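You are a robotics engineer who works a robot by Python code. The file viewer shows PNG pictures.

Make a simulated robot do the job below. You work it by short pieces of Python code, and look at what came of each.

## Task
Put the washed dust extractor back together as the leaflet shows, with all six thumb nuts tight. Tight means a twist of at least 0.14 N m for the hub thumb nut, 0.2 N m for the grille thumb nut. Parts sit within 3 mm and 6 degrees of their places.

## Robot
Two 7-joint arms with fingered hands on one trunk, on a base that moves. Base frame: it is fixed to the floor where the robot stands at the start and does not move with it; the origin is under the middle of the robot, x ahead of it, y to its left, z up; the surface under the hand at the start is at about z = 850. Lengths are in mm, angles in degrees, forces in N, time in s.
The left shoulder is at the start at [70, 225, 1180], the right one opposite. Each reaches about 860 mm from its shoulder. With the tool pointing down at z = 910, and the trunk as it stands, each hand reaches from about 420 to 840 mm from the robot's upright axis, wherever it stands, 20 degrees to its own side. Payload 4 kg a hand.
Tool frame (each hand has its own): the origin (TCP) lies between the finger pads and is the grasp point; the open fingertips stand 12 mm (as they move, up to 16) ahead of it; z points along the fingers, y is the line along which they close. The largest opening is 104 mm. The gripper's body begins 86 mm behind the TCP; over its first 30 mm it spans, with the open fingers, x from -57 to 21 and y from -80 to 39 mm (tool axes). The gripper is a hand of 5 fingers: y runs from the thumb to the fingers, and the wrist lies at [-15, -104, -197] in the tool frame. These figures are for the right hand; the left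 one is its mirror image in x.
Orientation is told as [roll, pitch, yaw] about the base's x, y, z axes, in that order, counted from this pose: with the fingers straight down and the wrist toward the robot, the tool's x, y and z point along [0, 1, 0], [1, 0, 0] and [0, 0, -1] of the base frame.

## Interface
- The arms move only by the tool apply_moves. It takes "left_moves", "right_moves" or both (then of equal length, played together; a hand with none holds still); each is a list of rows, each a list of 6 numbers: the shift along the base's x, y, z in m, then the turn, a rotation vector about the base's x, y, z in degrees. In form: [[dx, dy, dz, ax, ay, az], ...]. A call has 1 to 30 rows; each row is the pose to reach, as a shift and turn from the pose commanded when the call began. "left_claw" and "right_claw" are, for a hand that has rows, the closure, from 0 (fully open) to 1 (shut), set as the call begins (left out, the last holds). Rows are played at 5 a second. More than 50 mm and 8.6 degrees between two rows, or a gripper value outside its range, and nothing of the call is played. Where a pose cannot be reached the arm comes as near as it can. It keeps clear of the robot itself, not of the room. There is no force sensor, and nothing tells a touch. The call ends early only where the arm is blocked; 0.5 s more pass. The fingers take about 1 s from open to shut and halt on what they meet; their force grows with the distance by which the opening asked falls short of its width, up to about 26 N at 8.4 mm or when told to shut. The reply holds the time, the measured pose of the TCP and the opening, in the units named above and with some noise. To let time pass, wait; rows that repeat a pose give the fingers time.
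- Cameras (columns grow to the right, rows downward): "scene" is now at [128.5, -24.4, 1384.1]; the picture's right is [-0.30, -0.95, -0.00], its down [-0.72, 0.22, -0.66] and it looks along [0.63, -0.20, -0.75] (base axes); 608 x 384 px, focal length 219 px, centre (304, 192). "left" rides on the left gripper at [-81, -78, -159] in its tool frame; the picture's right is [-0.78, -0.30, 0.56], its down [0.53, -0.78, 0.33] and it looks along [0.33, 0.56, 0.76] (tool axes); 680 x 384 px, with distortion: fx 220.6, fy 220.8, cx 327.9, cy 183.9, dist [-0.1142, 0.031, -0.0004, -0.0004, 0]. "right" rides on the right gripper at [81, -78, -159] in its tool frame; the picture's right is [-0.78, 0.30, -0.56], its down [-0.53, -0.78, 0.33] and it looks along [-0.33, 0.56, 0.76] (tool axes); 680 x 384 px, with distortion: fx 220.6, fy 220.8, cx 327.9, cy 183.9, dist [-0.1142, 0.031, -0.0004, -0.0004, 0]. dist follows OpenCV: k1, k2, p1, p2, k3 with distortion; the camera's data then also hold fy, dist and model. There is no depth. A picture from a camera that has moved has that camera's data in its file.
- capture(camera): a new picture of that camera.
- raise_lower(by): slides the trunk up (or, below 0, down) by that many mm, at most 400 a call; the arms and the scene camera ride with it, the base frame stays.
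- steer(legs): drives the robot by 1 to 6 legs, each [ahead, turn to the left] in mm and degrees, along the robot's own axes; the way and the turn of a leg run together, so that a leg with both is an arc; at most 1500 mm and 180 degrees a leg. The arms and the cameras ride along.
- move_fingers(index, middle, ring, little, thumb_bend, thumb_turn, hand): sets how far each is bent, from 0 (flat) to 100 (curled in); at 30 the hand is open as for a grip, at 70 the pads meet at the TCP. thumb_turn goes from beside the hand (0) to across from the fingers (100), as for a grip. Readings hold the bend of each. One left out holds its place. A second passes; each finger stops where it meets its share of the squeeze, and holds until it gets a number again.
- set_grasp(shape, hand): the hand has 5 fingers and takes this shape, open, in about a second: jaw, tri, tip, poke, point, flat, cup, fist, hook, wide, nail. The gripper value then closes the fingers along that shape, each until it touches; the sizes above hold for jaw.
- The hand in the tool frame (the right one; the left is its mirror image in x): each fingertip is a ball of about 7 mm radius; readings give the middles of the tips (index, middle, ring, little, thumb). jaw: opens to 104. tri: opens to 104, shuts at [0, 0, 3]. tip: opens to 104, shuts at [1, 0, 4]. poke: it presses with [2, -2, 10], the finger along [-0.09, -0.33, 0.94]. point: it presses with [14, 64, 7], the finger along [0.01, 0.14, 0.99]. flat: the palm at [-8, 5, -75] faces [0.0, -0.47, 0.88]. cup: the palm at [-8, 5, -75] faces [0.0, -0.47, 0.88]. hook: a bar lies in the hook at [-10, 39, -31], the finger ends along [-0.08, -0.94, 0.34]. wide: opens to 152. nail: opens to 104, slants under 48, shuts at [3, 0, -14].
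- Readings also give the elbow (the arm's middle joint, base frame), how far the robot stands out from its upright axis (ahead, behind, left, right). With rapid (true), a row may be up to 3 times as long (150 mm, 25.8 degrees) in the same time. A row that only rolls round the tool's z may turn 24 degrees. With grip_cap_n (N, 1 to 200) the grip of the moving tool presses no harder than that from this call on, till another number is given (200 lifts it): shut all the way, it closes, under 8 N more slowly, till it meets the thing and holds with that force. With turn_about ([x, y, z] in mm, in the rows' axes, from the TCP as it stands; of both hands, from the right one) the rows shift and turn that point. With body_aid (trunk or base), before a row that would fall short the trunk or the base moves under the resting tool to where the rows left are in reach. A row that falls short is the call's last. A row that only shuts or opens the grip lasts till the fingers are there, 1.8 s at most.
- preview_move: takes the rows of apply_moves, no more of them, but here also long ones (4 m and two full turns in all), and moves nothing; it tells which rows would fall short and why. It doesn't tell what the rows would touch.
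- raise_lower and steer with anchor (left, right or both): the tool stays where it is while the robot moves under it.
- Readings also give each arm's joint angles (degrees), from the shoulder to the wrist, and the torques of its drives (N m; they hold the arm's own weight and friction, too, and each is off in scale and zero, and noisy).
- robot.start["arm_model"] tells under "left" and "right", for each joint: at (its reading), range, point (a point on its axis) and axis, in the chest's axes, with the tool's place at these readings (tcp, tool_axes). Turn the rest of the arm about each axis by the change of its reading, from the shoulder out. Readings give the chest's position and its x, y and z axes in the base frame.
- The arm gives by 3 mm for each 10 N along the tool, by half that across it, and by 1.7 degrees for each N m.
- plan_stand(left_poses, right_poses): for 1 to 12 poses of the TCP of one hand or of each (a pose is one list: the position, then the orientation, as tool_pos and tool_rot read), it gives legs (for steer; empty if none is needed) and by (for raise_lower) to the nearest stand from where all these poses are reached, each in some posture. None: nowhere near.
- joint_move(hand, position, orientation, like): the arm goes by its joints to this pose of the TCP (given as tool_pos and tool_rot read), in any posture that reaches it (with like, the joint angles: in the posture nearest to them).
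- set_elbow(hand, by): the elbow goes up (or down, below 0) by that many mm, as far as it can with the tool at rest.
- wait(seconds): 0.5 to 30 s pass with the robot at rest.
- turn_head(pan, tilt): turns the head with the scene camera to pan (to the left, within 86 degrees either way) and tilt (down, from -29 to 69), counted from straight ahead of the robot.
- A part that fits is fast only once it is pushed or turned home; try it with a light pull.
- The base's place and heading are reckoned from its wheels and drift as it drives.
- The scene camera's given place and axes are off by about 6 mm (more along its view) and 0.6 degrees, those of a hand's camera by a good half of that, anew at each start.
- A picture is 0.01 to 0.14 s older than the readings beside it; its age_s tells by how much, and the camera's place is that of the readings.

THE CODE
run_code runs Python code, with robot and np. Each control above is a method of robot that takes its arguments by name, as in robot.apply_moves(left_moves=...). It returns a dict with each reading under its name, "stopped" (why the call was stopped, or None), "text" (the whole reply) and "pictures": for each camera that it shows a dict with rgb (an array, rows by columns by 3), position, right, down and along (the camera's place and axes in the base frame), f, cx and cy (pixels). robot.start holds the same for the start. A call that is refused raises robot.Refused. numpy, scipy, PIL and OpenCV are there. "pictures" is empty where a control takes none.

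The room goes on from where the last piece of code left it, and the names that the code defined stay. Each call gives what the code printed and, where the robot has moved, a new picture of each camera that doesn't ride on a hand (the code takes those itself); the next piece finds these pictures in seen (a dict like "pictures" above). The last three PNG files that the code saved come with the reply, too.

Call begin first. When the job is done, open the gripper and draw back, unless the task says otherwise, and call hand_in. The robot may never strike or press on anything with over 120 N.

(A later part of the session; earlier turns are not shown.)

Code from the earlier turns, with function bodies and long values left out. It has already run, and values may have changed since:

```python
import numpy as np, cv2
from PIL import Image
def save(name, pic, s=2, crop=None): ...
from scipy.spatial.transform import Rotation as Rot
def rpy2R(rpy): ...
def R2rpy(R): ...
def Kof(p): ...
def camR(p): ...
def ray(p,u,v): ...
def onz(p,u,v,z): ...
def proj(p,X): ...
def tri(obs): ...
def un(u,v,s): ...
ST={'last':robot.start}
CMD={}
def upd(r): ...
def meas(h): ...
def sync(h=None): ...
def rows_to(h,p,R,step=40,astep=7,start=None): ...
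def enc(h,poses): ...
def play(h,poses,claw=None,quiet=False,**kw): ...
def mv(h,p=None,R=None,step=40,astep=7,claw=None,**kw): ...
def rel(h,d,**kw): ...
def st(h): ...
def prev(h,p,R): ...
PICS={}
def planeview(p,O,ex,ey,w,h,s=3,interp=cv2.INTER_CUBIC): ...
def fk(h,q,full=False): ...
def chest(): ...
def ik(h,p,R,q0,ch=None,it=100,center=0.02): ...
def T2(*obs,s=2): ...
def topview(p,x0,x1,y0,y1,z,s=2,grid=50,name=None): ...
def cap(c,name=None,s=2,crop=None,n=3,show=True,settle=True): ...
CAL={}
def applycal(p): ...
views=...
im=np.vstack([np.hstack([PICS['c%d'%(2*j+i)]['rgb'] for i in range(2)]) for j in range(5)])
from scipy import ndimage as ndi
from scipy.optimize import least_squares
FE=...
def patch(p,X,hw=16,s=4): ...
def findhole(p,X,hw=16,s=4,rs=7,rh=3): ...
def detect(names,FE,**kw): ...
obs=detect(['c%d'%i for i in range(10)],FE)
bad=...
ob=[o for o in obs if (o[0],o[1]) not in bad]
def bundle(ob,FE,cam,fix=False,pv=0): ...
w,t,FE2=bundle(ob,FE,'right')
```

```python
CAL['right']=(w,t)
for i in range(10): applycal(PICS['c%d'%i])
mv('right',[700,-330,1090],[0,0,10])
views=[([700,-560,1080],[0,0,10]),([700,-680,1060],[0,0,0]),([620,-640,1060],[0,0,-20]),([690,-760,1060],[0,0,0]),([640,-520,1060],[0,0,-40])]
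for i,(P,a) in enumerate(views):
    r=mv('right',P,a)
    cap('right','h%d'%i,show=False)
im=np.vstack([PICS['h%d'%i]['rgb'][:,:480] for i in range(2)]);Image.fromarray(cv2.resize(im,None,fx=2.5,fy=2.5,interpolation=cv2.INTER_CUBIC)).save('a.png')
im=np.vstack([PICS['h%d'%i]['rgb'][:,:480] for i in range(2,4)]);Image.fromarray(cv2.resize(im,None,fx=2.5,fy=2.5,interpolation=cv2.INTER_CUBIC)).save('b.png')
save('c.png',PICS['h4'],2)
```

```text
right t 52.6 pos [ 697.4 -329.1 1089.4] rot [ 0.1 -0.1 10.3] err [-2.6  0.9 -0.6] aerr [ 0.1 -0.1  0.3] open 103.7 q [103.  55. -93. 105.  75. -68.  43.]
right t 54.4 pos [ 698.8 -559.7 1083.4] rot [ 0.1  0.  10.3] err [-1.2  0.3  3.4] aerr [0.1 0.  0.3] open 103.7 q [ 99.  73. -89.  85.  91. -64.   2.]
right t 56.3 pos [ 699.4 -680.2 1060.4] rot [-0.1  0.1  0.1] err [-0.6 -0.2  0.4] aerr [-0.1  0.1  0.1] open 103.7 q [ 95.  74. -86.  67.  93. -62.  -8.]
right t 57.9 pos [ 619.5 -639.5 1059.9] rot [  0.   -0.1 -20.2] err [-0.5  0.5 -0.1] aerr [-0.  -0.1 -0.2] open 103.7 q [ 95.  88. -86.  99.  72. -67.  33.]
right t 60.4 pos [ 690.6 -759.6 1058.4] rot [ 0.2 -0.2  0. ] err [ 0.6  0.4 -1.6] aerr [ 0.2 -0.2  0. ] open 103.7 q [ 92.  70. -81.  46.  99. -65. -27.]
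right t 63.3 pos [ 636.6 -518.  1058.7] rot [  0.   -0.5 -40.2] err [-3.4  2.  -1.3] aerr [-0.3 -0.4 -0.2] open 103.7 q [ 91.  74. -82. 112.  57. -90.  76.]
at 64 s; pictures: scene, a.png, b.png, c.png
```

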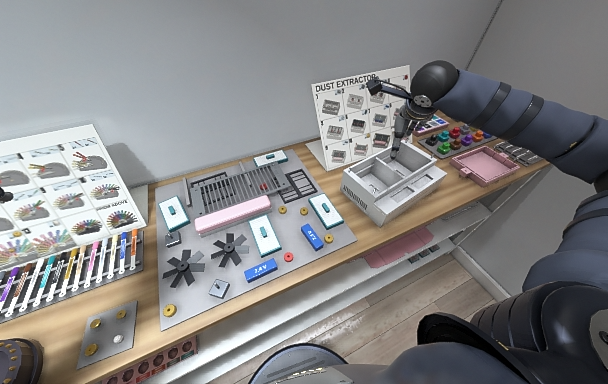

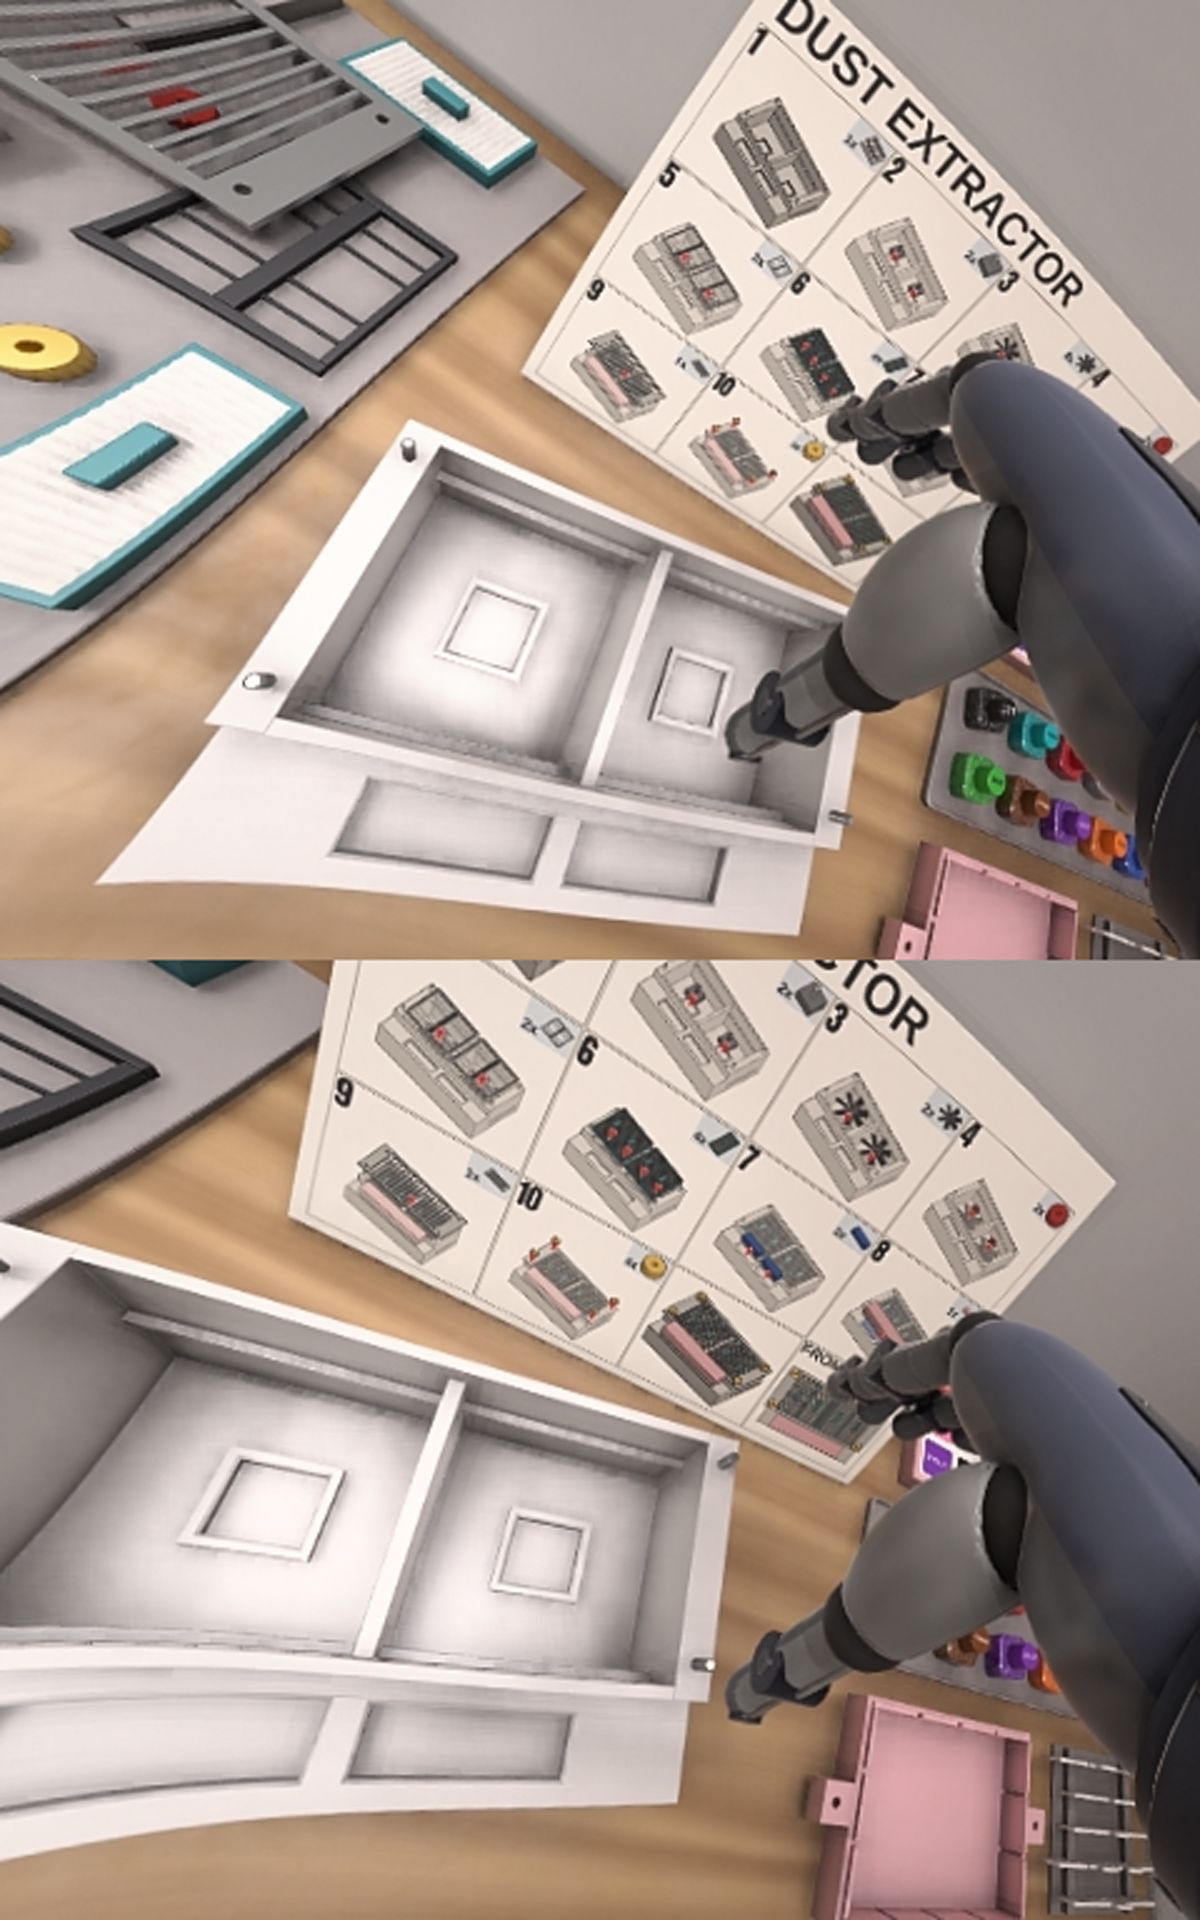

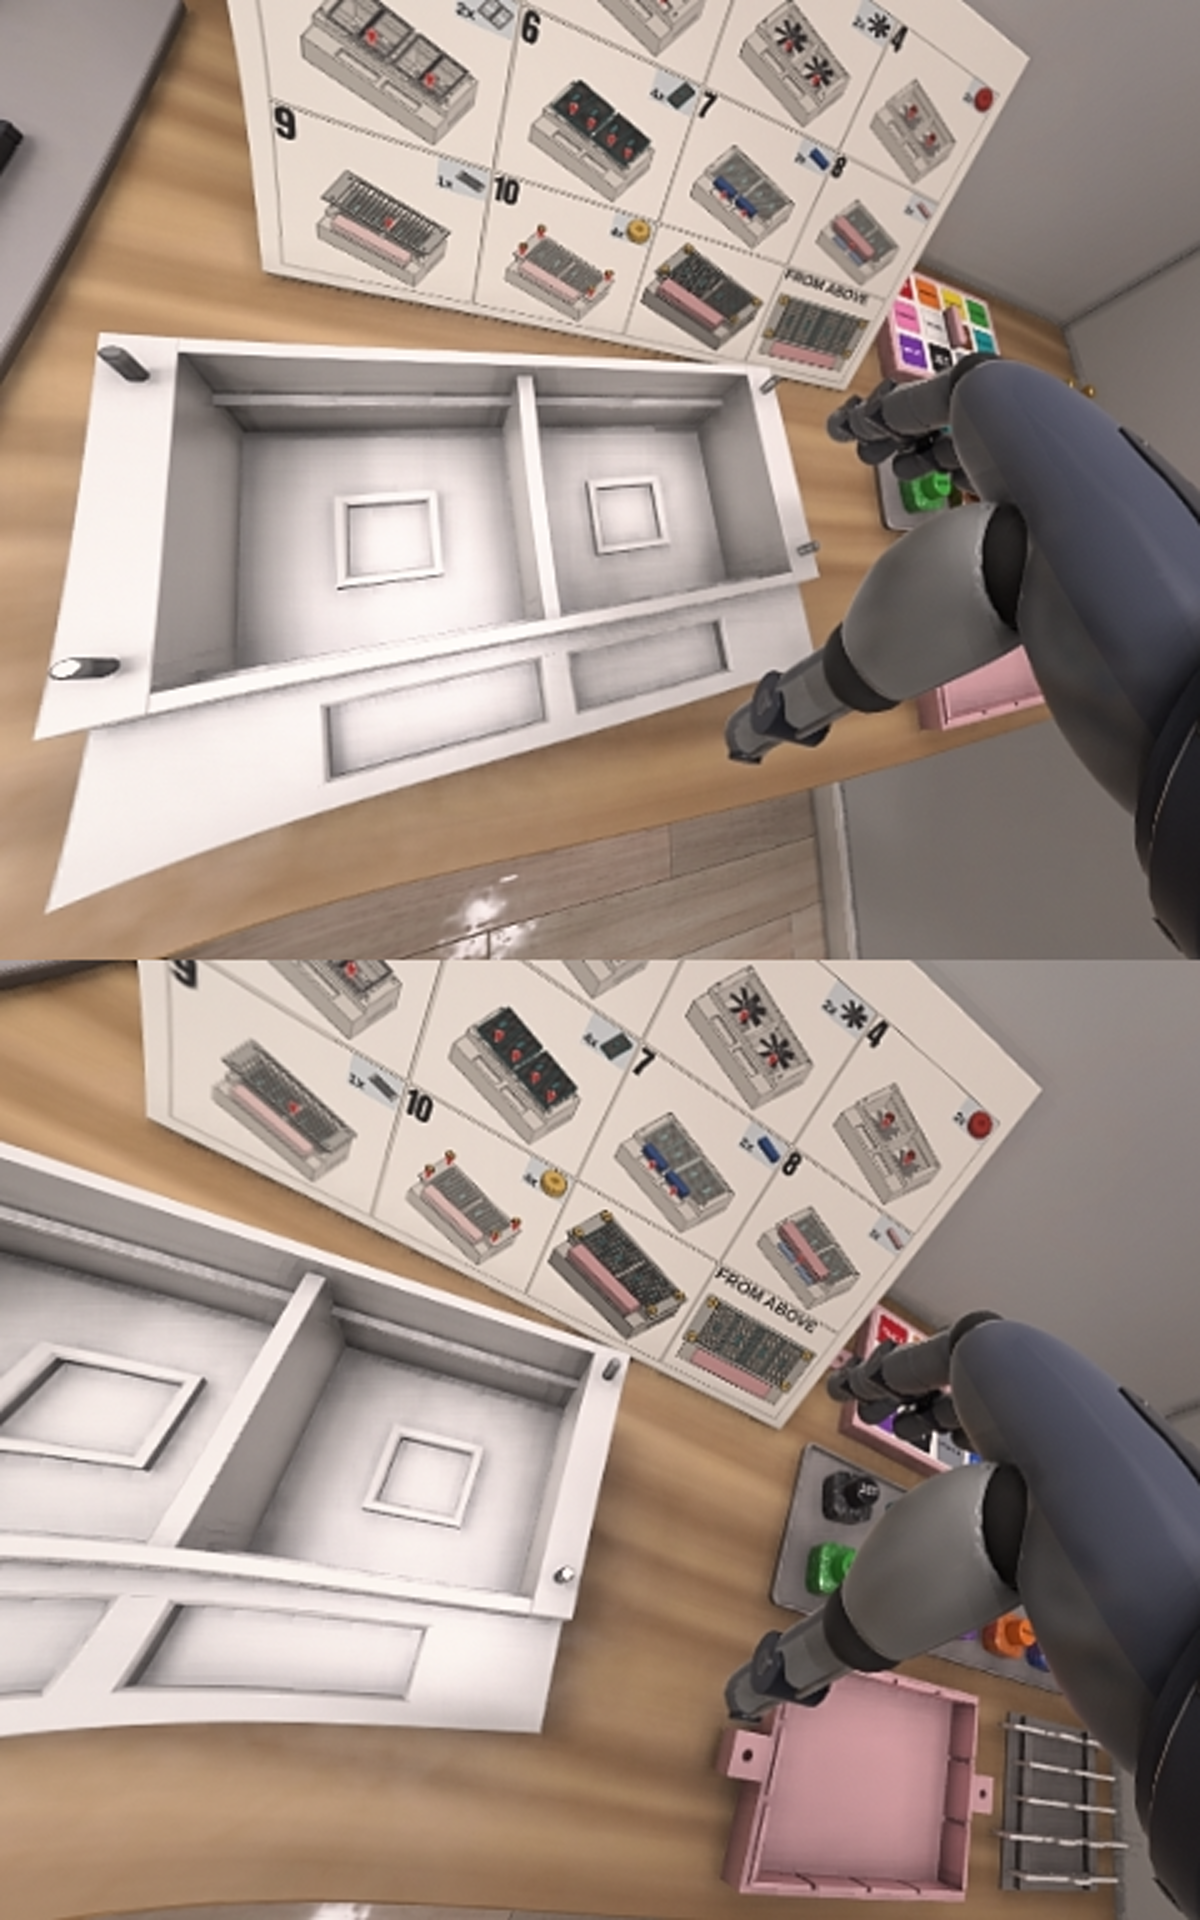

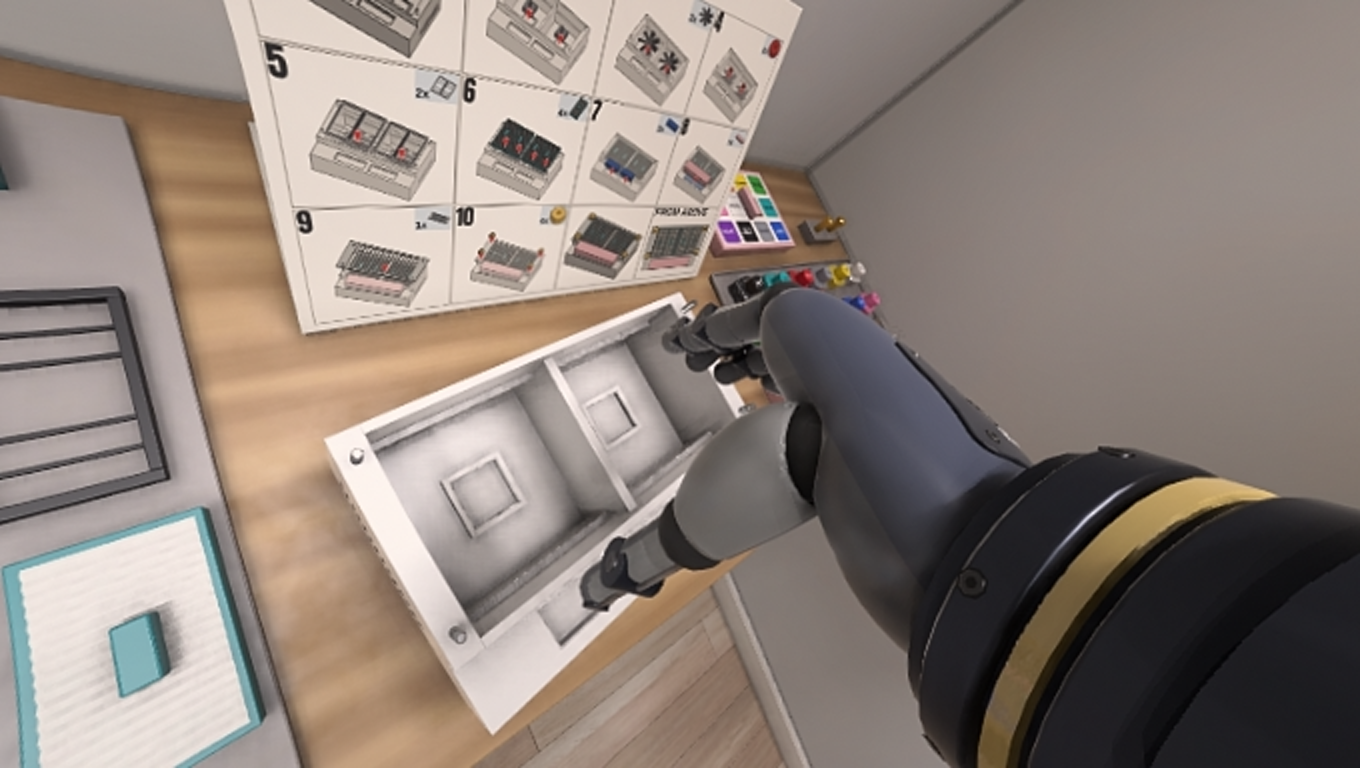

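```python
HP={
'rBL':[('h0',409,420),('h2',100,333),('h4',325,439)],
'rFL':[('h0',205,721),('h2',34,739),('h4',452,671)],
'rFR':[('h0',838,848),('h1',708,741),('h2',819,576),('h3',572,659)],
'rBR':[('h1',738,481),('h2',770,367),('h3',630,395),('h4',681,292)],
'iBL':[('h0',441,446),('h1',72,299),('h2',180,352)],
'iFL':[('h0',277,715),('h2',149,693)],
'iBR':[('h1',709,482),('h2',750,372),('h3',592,394)],
'iFR':[('h1',675,725),('h2',792,571),('h3',530,637)],
'LBL':[('h0',477,579),('h1',231,485),('h2',334,493),('h3',43,382),('h4',440,483)],
'LBR':[('h0',548,598),('h1',346,507),('h2',437,490),('h3',204,417),('h4',497,452)],
'LFR':[('h0',515,682),('h1',307,601),('h2',443,574),('h3',146,509),('h4',525,502)],
'LFL':[('h0',434,657),('h1',179,586),('h2',336,589),('h4',472,538)],
'RBL':[('h0',673,645),('h1',512,547),('h2',586,479),('h3',398,465)],
'RBR':[('h0',733,666),('h1',589,560),('h2',659,475),('h3',482,488)],
'RFR':[('h1',578,642),('h2',668,542),('h3',460,567)],
'RFL':[('h0',647,719),('h1',492,633),('h2',597,554),('h3',362,548)],
'sFL':[('h0',97,883),('h2',47,912),('h4',494,733)],
'sFR':[('h0',799,934),('h1',678,842),('h3',541,771)],
'pLBL':[('h0',368,776),('h2',321,705)],'pLBR':[('h0',553,816),('h1',328,737),('h2',542,657)],
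'pLFR':[('h0',533,880),('h1',301,824),('h2',548,722)],'pLFL':[('h0',330,854),('h2',327,782)],
'pRBL':[('h0',580,820),('h1',369,740),('h2',569,652),('h3',175,645)],'pRBR':[('h0',727,848),('h1',572,753),('h2',722,619),('h3',427,666)],
'pRFR':[('h0',716,902),('h1',564,818),('h2',730,668),('h3',408,738)],'pRFL':[('h0',563,885),('h1',344,820),('h2',577,712),('h3',116,728)],
'ledgeBL':[('h0',437,479),('h1',122,352),('h2',214,397)],
'ledgeBR':[('h1',684,505),('h2',722,404),('h3',574,430)],
'divB':[('h0',666,551),('h1',456,421),('h2',525,376),('h3',315,315),('h4',549,359)],
'floorBL':[('h1',175,398),('h2',243,432)],
'stFLtop':[('h0',252,681),('h2',68,668),('h4',455,636)],
'stBLtop':[('h0',407,443),('h2',106,352),('h4',356,458)],
'stFRtop':[('h0',847,819),('h1',709,705),('h2',816,547),('h3',567,615)],
'stBRtop':[('h1',734,498),('h2',774,382),('h3',614,403)],
}
HX={}
for k,o in HP.items():
    X,e=tri([(PICS[n],*un(u,v,2 if n=='h4' else 2.5)) for n,u,v in o]);HX[k]=X
d=(HX['rBL']-HX['rBR'])+(HX['rFL']-HX['rFR']); yawH=np.degrees(np.arctan2(-d[0],d[1]));print(yawH)
OH=np.mean([HX[k] for k in('rBL','rBR','rFL','rFR')],0);print(OH)
def Rz(a): return Rot.from_euler('z',a,degrees=True).as_matrix()
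for k,X in HX.items():
    L=Rz(-yawH)@(X-[OH[0],OH[1],0]);print(k,X,L,tri([(PICS[n],*un(u,v,2 if n=='h4' else 2.5)) for n,u,v in HP[k]])[1])
```

```text
17.49638354281993
[ 664.2 -558.9  944.3]
rBL [ 686.7 -398.4  944.1] [ 69.6 146.3 944.1] [0.9, 0.4, 0.9]
rFL [ 553.5 -439.2  939.7] [-69.6 147.4 939.7] [1.0, 0.7, 0.7]
rFR [ 642.2 -719.6  947.3] [ -69.3 -146.6  947.3] [0.4, 1.1, 0.2, 1.4]
rBR [ 774.6 -678.3  946.1] [  69.3 -147.1  946.1] [1.1, 0.9, 1.9, 1.1]
iBL [ 685.9 -418.6  946.5] [ 62.9 127.3 946.5] [0.5, 0.8, 0.4]
iFL [ 565.1 -456.6  946.7] [-63.7 127.4 946.7] [0.4, 0.4]
iBR [ 759.9 -661.9  952.2] [  60.2 -127.   952.2] [1.7, 1.2, 2.7]
iFR [ 642.3 -699.2  950. ] [ -63.1 -127.2  950. ] [1.5, 0.4, 1.1]
LBL [ 660.  -466.5  867.9] [ 23.8  89.4 867.9] [3.7, 1.3, 1.3, 1.3, 2.2]
LBR [ 675.5 -510.6  864.3] [ 25.2  42.7 864.3] [1.7, 1.8, 1.5, 1.5, 1.0]
LFR [ 629.  -525.6  862.6] [-23.6  42.3 862.6] [1.7, 1.0, 0.7, 1.3, 2.2]
LFL [ 614.4 -480.5  861.9] [-24.   89.7 861.9] [1.8, 0.6, 0.9, 1.3]
RBL [ 700.9 -593.   864. ] [ 24.7 -43.6 864. ] [0.4, 0.3, 0.7, 1.0]
RBR [ 712.9 -636.7  870.2] [ 23.  -88.9 870.2] [0.3, 2.7, 1.5, 2.5]
RFR [ 669.1 -652.7  865. ] [-23.5 -91.  865. ] [1.4, 0.9, 1.8]
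RFL [ 653.7 -607.5  864.4] [-24.6 -43.2 864.4] [0.9, 1.8, 0.5, 1.2]
sFL [ 506.5 -456.   920.2] [-119.4  145.6  920.2] [0.7, 0.6, 1.1]
sFR [ 595.8 -733.9  925.2] [-117.9 -146.3  925.2] [0.3, 1.1, 1.0]
pLBL [ 561.1 -498.   924.2] [-80.   89.1 924.2] [0.1, 0.1]
pLBR [ 586.8 -576.5  926.3] [-79.1   6.5 926.3] [1.5, 1.5, 1.6]
pLFR [ 558.8 -586.2  920.5] [-108.7    5.6  920.5] [0.5, 0.6, 0.9]
pLFL [ 533.6 -507.5  922.9] [-109.1   88.3  922.9] [0.3, 0.3]
pRBL [ 589.9 -590.1  919.7] [-80.2  -7.5 919.7] [0.2, 2.0, 1.1, 1.9]
pRBR [ 615.1 -668.7  923.6] [-79.9 -89.9 923.6] [0.7, 2.1, 1.3, 0.6]
pRFR [ 588.9 -678.2  921.2] [-107.7  -91.2  921.2] [0.8, 1.5, 0.4, 1.5]
pRFL [ 563.6 -598.5  924.3] [-107.8   -7.5  924.3] [0.7, 1.3, 0.7, 0.8]
ledgeBL [ 681.1 -422.6  917.2] [ 57.  125.  917.2] [2.2, 2.3, 0.1]
ledgeBR [ 758.1 -663.2  909.5] [  58.2 -127.7  909.5] [2.9, 0.6, 3.5]
divB [ 723.8 -540.3  934.5] [ 62.4  -0.2 934.5] [0.4, 0.8, 0.8, 1.4, 0.9]
floorBL [ 686.3 -417.3  860.6] [ 63.6 128.4 860.6] [0.2, 0.2]
stFLtop [ 572.4 -442.   955.1] [-52.4 139.  955.1] [1.5, 0.8, 1.3]
stBLtop [ 672.3 -411.5  962.1] [ 52.1 138.2 962.1] [0.8, 0.5, 0.6]
stFRtop [ 655.3 -707.   962. ] [ -53.  -138.6  962. ] [0.5, 1.3, 0.9, 1.2]
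stBRtop [ 754.6 -674.8  961.9] [  51.3 -137.7  961.9] [1.6, 1.0, 0.7]
at 64 s; pictures: none, as the robot has not moved
```

```python
mv('right',[620,-400,1130],[0,0,0])
prev('left',[620,60,1090],[-90,0,0]);prev('right',[545,-80,1120],[0,0,0]);
```

```text
right t 66.1 pos [ 619.9 -400.  1129.6] rot [ 0.  -0.3 -0.2] err [-0.1  0.  -0.4] aerr [-0.  -0.3 -0.2] open 103.7 q [ 96.  70. -73. 118.  75. -84.  48.]
every row is in reach
left fingertips at the last pose, as now bent (base frame): [[678.0, 57.0, 1096.0], [679.0, 56.0, 1079.0], [680.0, 60.0, 1062.0], [677.0, 79.0, 1047.0], [561.0, 58.0, 1090.0]]
every row is in reach
right fingertips at the last pose, as now bent (base frame): [[602.0, -73.0, 1117.0], [603.0, -90.0, 1116.0], [604.0, -107.0, 1120.0], [601.0, -122.0, 1139.0], [485.0, -79.0, 1118.0]]
at 66 s; pictures: scene
```

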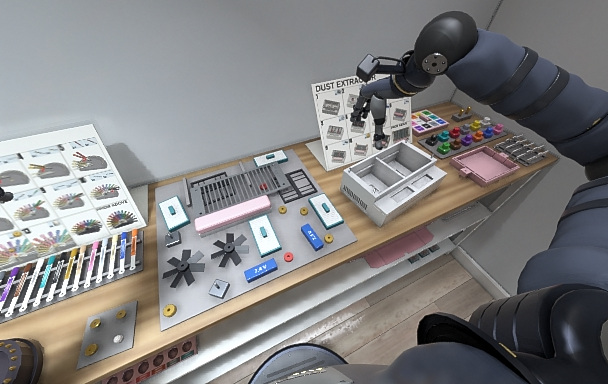

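```python
mv('left',[620,60,1090],[-90,0,0]); mv('right',[545,-70,1130],[0,0,0])
def shape(h,s):
    r=upd(robot.set_grasp(shape=s,hand=h)); return r
def claw(h,c,n=1,**kw):
    r=play(h,[CMD[h]]*n,claw=c,quiet=True,**kw); return r
def tips(h='right'):
    r=ST['last']; print(r[h+'_shape'],'open',r[h+'_opening'],'bend',r[h+'_bend'],'tips',r[h+'_fingertips'])
def toolview(p,h,plane='x',off=0,lim=(-100,100,-140,30),s=3,grid=20):
    P=np.array(p['read'][h+'_tool_pos']);R=rpy2R(p['read'][h+'_tool_rot'])
    a0,a1,z0,z1=lim
    ea=R[:,1] if plane=='x' else R[:,0]; en=R[:,0] if plane=='x' else R[:,1]
    im=planeview(p,P+en*off+ea*a0+R[:,2]*z0,ea,R[:,2],a1-a0,z1-z0,s).copy()
    for a in range(a0,a1,grid):
        cv2.putText(im,str(a),(int((a-a0)*s)-10,12),0,0.4,(255,0,0),1)
        for z in range(z0,z1,grid): cv2.drawMarker(im,(int((a-a0)*s),int((z-z0)*s)),(0,255,0),cv2.MARKER_CROSS,5,1)
    for z in range(z0,z1,grid): cv2.putText(im,str(z),(2,int((z-z0)*s)+4),0,0.4,(255,0,0),1)
    return im
rows=[];rr=[]
for sh in ['tri','tip','nail']:
    shape('right',sh);row=[];r2=[]
    for c in [0.55,0.75,0.95]:
        claw('right',c,3);tips()
        p=cap('left',f'{sh}{c}',show=False);row.append(toolview(p,'right'))
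        r2.append(cap('right',settle=False)['rgb'][100:384,200:520])
    rows.append(np.hstack(row));rr.append(np.hstack(r2))
Image.fromarray(np.vstack(rows)).save('a.png');Image.fromarray(cv2.resize(np.vstack(rr),None,fx=1.6,fy=1.6,interpolation=cv2.INTER_CUBIC)).save('b.png');save('c.png',p,2)
```

```text
left t 69.5 pos [ 621.3   59.  1090.1] rot [-89.8   0.1   0.1] err [ 1.3 -1.   0.1] aerr [0.2 0.1 0.1] open 103.5 q [ 25.  69. -39. 115. 165. -16.  -7.]
right t 71.9 pos [ 544.2  -66.  1130.1] rot [ 0.  -0.3 -0.2] err [-0.8  4.   0.1] aerr [-0.  -0.3 -0.2] open 103.7 q [ 107.   14.  -82.  116.   73. -101.   99.]
tri open 46.8 bend [52.0, 52.0, 95.0, 96.0, 52.0, 100.0] tips [[8.8, 31.1, 4.1], [-8.6, 30.4, 4.2], [-24.8, -6.5, -54.7], [-35.6, -7.5, -60.8], [-0.4, -30.8, 3.7]]
tri open 23.9 bend [60.0, 60.0, 95.0, 96.0, 61.0, 100.0] tips [[9.1, 19.8, 3.9], [-9.0, 19.1, 4.0], [-24.8, -6.5, -54.7], [-37.3, -7.7, -61.1], [-0.2, -21.6, 2.8]]
tri open 3.2 bend [68.0, 69.0, 96.0, 97.0, 69.0, 100.0] tips [[8.8, 8.8, 3.4], [-9.3, 8.9, 4.0], [-25.3, -7.2, -55.9], [-36.2, -8.4, -61.5], [-0.4, -9.1, 2.7]]
tip open 46.7 bend [52.0, 93.0, 95.0, 96.0, 52.0, 100.0] tips [[0.0, 30.0, 3.4], [-9.2, -3.7, -46.9], [-25.8, -7.0, -54.3], [-36.2, -8.4, -61.5], [0.5, -32.4, 2.7]]
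tip open 25.8 bend [60.0, 93.0, 95.0, 96.0, 60.0, 100.0] tips [[-0.7, 19.4, 3.6], [-8.3, -3.8, -47.2], [-25.8, -7.0, -54.3], [-36.6, -7.5, -61.2], [-0.4, -21.0, 3.5]]
tip open 5.5 bend [67.0, 93.0, 95.0, 96.0, 68.0, 100.0] tips [[0.6, 10.0, 4.2], [-8.3, -3.8, -47.2], [-25.8, -7.0, -54.3], [-37.6, -8.0, -61.1], [0.1, -10.7, 3.2]]
nail open 46.4 bend [60.0, 93.0, 95.0, 96.0, 39.0, 100.0] tips [[1.5, 30.6, -14.2], [-8.4, -2.7, -46.8], [-25.8, -7.0, -54.3], [-36.1, -8.4, -61.6], [0.7, -30.9, -15.2]]
nail open 26.3 bend [71.0, 93.0, 95.0, 96.0, 50.0, 100.0] tips [[2.7, 21.1, -14.0], [-9.1, -4.0, -46.7], [-25.8, -7.0, -54.3], [-36.6, -7.7, -62.1], [2.3, -21.5, -15.3]]
nail open 5.6 bend [75.0, 93.0, 95.0, 96.0, 50.0, 100.0] tips [[3.8, 10.3, -13.9], [-8.2, -4.6, -46.9], [-25.8, -7.0, -54.3], [-36.6, -7.7, -62.1], [2.3, -9.8, -14.7]]
at 94 s; pictures: scene, a.png, b.png, c.png
```

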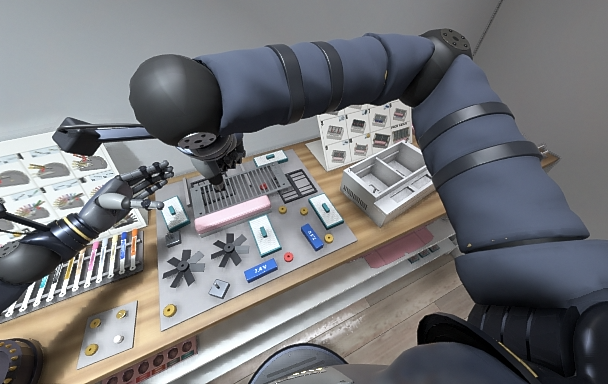

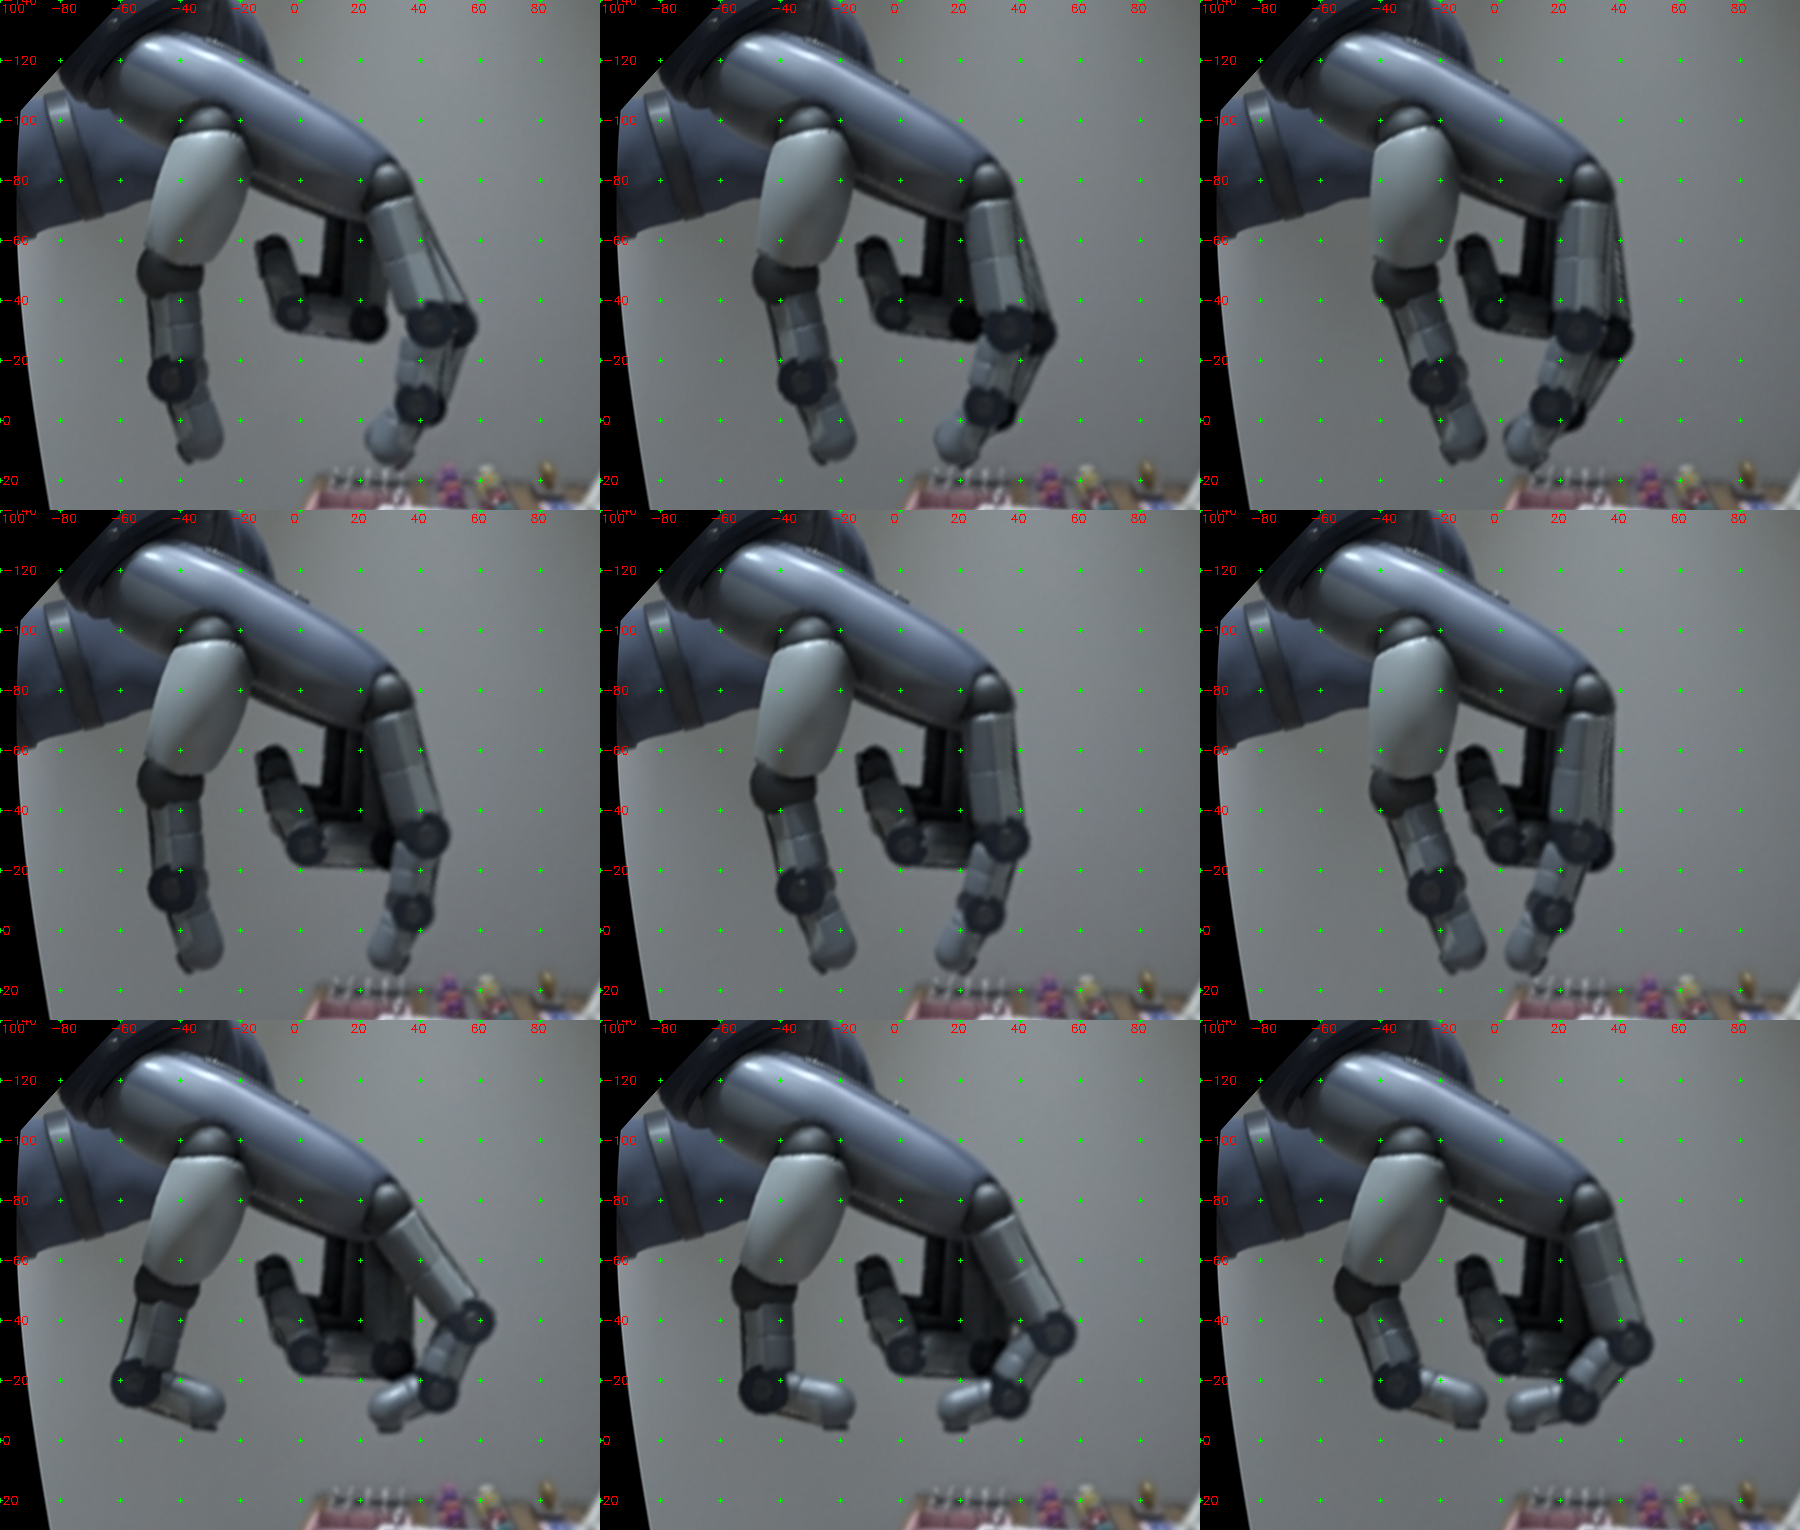

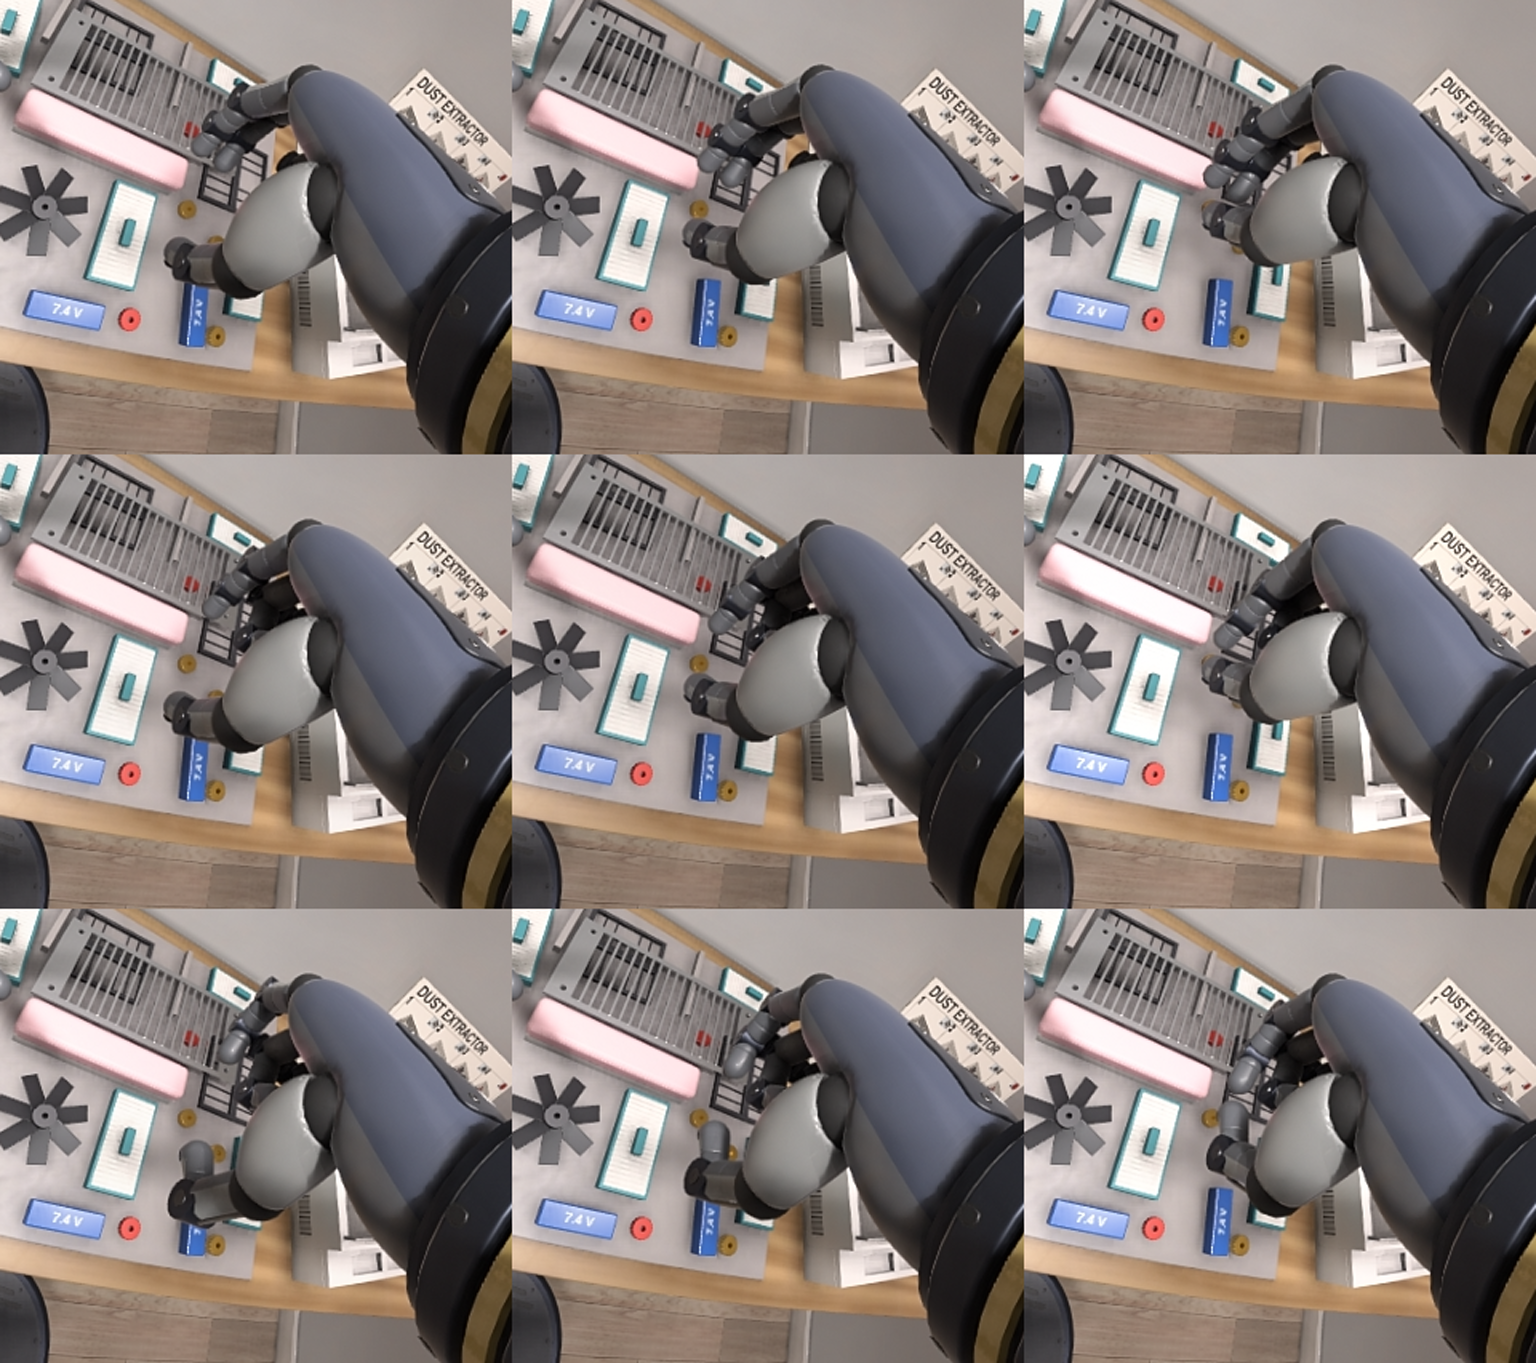

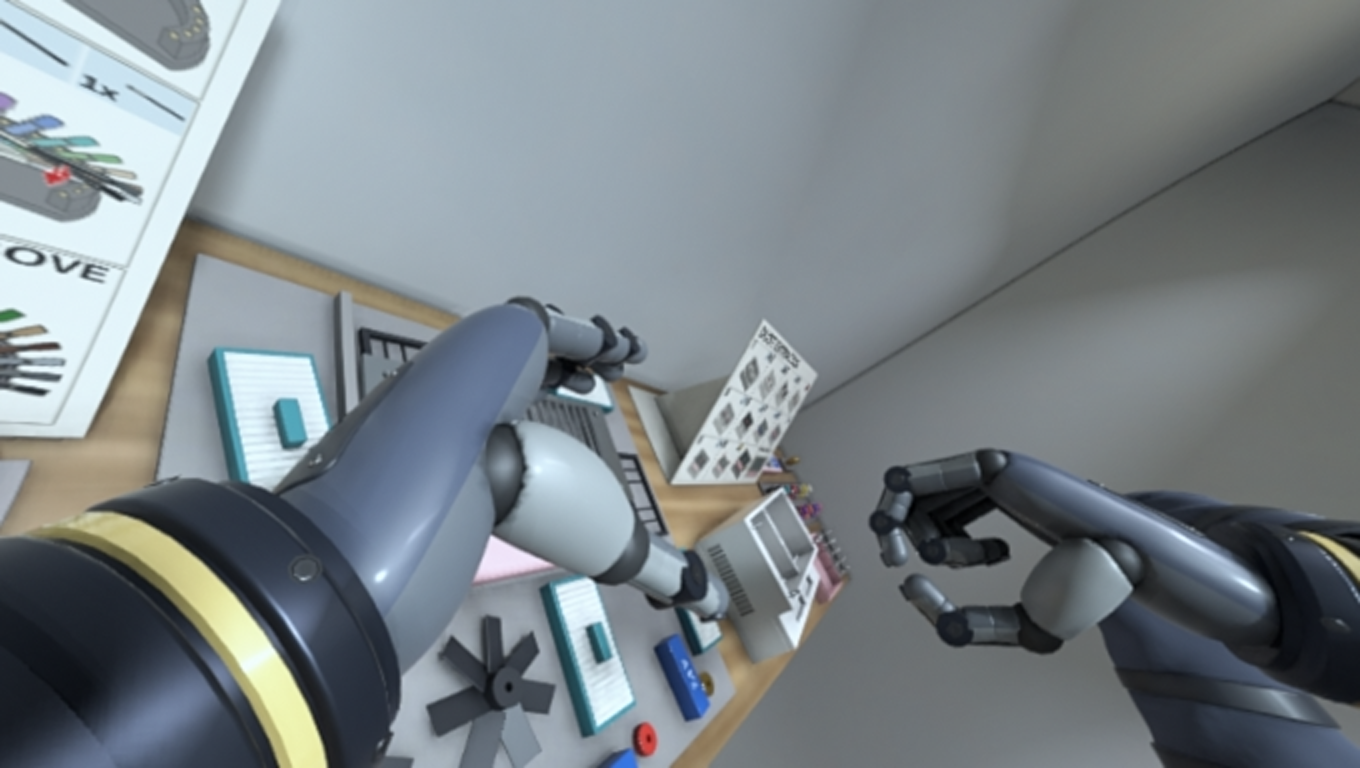

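```python
shape('right','tri');claw('right',0.72,3)
row=[]
for yw in [-35,0,35,65,90]:
    mv('right',[545,-90,1130],[0,0,yw]);p=cap('left','tri_y%d'%yw,show=False)
    q=dict(p);q['read']=dict(p['read']);q['read']['right_tool_rot']=[0,0,0]
    row.append(toolview(q,'right'))
row.append(row[0]*0)
Image.fromarray(np.vstack([np.hstack(row[:3]),np.hstack(row[3:])])).save('a.png');tips()
```

```text
right t 99.0 pos [ 543.9  -88.1 1130.3] rot [  0.2   0.  -34.9] err [-1.1  1.9  0.3] aerr [ 0.2 -0.1  0.1] open 29.9 q [ 124.    7.  -98.  108.   94. -101.  130.]
right t 100.9 pos [ 542.5  -89.6 1129.5] rot [ 0.  -0.1  0.1] err [-2.5  0.4 -0.5] aerr [ 0.  -0.1  0.1] open 29.9 q [121.  18. -95. 119.  82. -87. 101.]
right t 103.0 pos [ 543.4  -88.8 1130. ] rot [-0.1 -0.1 35.1] err [-1.6  1.2  0. ] aerr [-0.  -0.1  0.1] open 29.9 q [115.  30. -91. 121.  82. -69.  62.]
right t 104.8 pos [ 543.4  -88.9 1128.8] rot [ 0.2  0.3 65. ] err [-1.6  1.1 -1.2] aerr [-0.2  0.3 -0. ] open 29.9 q [107.  34. -86. 115.  97. -61.  20.]
right t 106.6 pos [ 543.3  -89.3 1129.7] rot [ 0.  -0.2 89.8] err [-1.7  0.7 -0.3] aerr [ 0.2 -0.  -0.2] open 29.9 q [100.  32. -81. 107. 112. -65. -14.]
tri open 29.9 bend [59.0, 58.0, 95.0, 96.0, 58.0, 100.0] tips [[7.8, 21.6, 3.8], [-8.7, 21.7, 4.0], [-25.8, -7.0, -54.3], [-36.5, -8.3, -62.2], [-0.7, -23.4, 2.8]]
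at 107 s; pictures: scene, a.png
```

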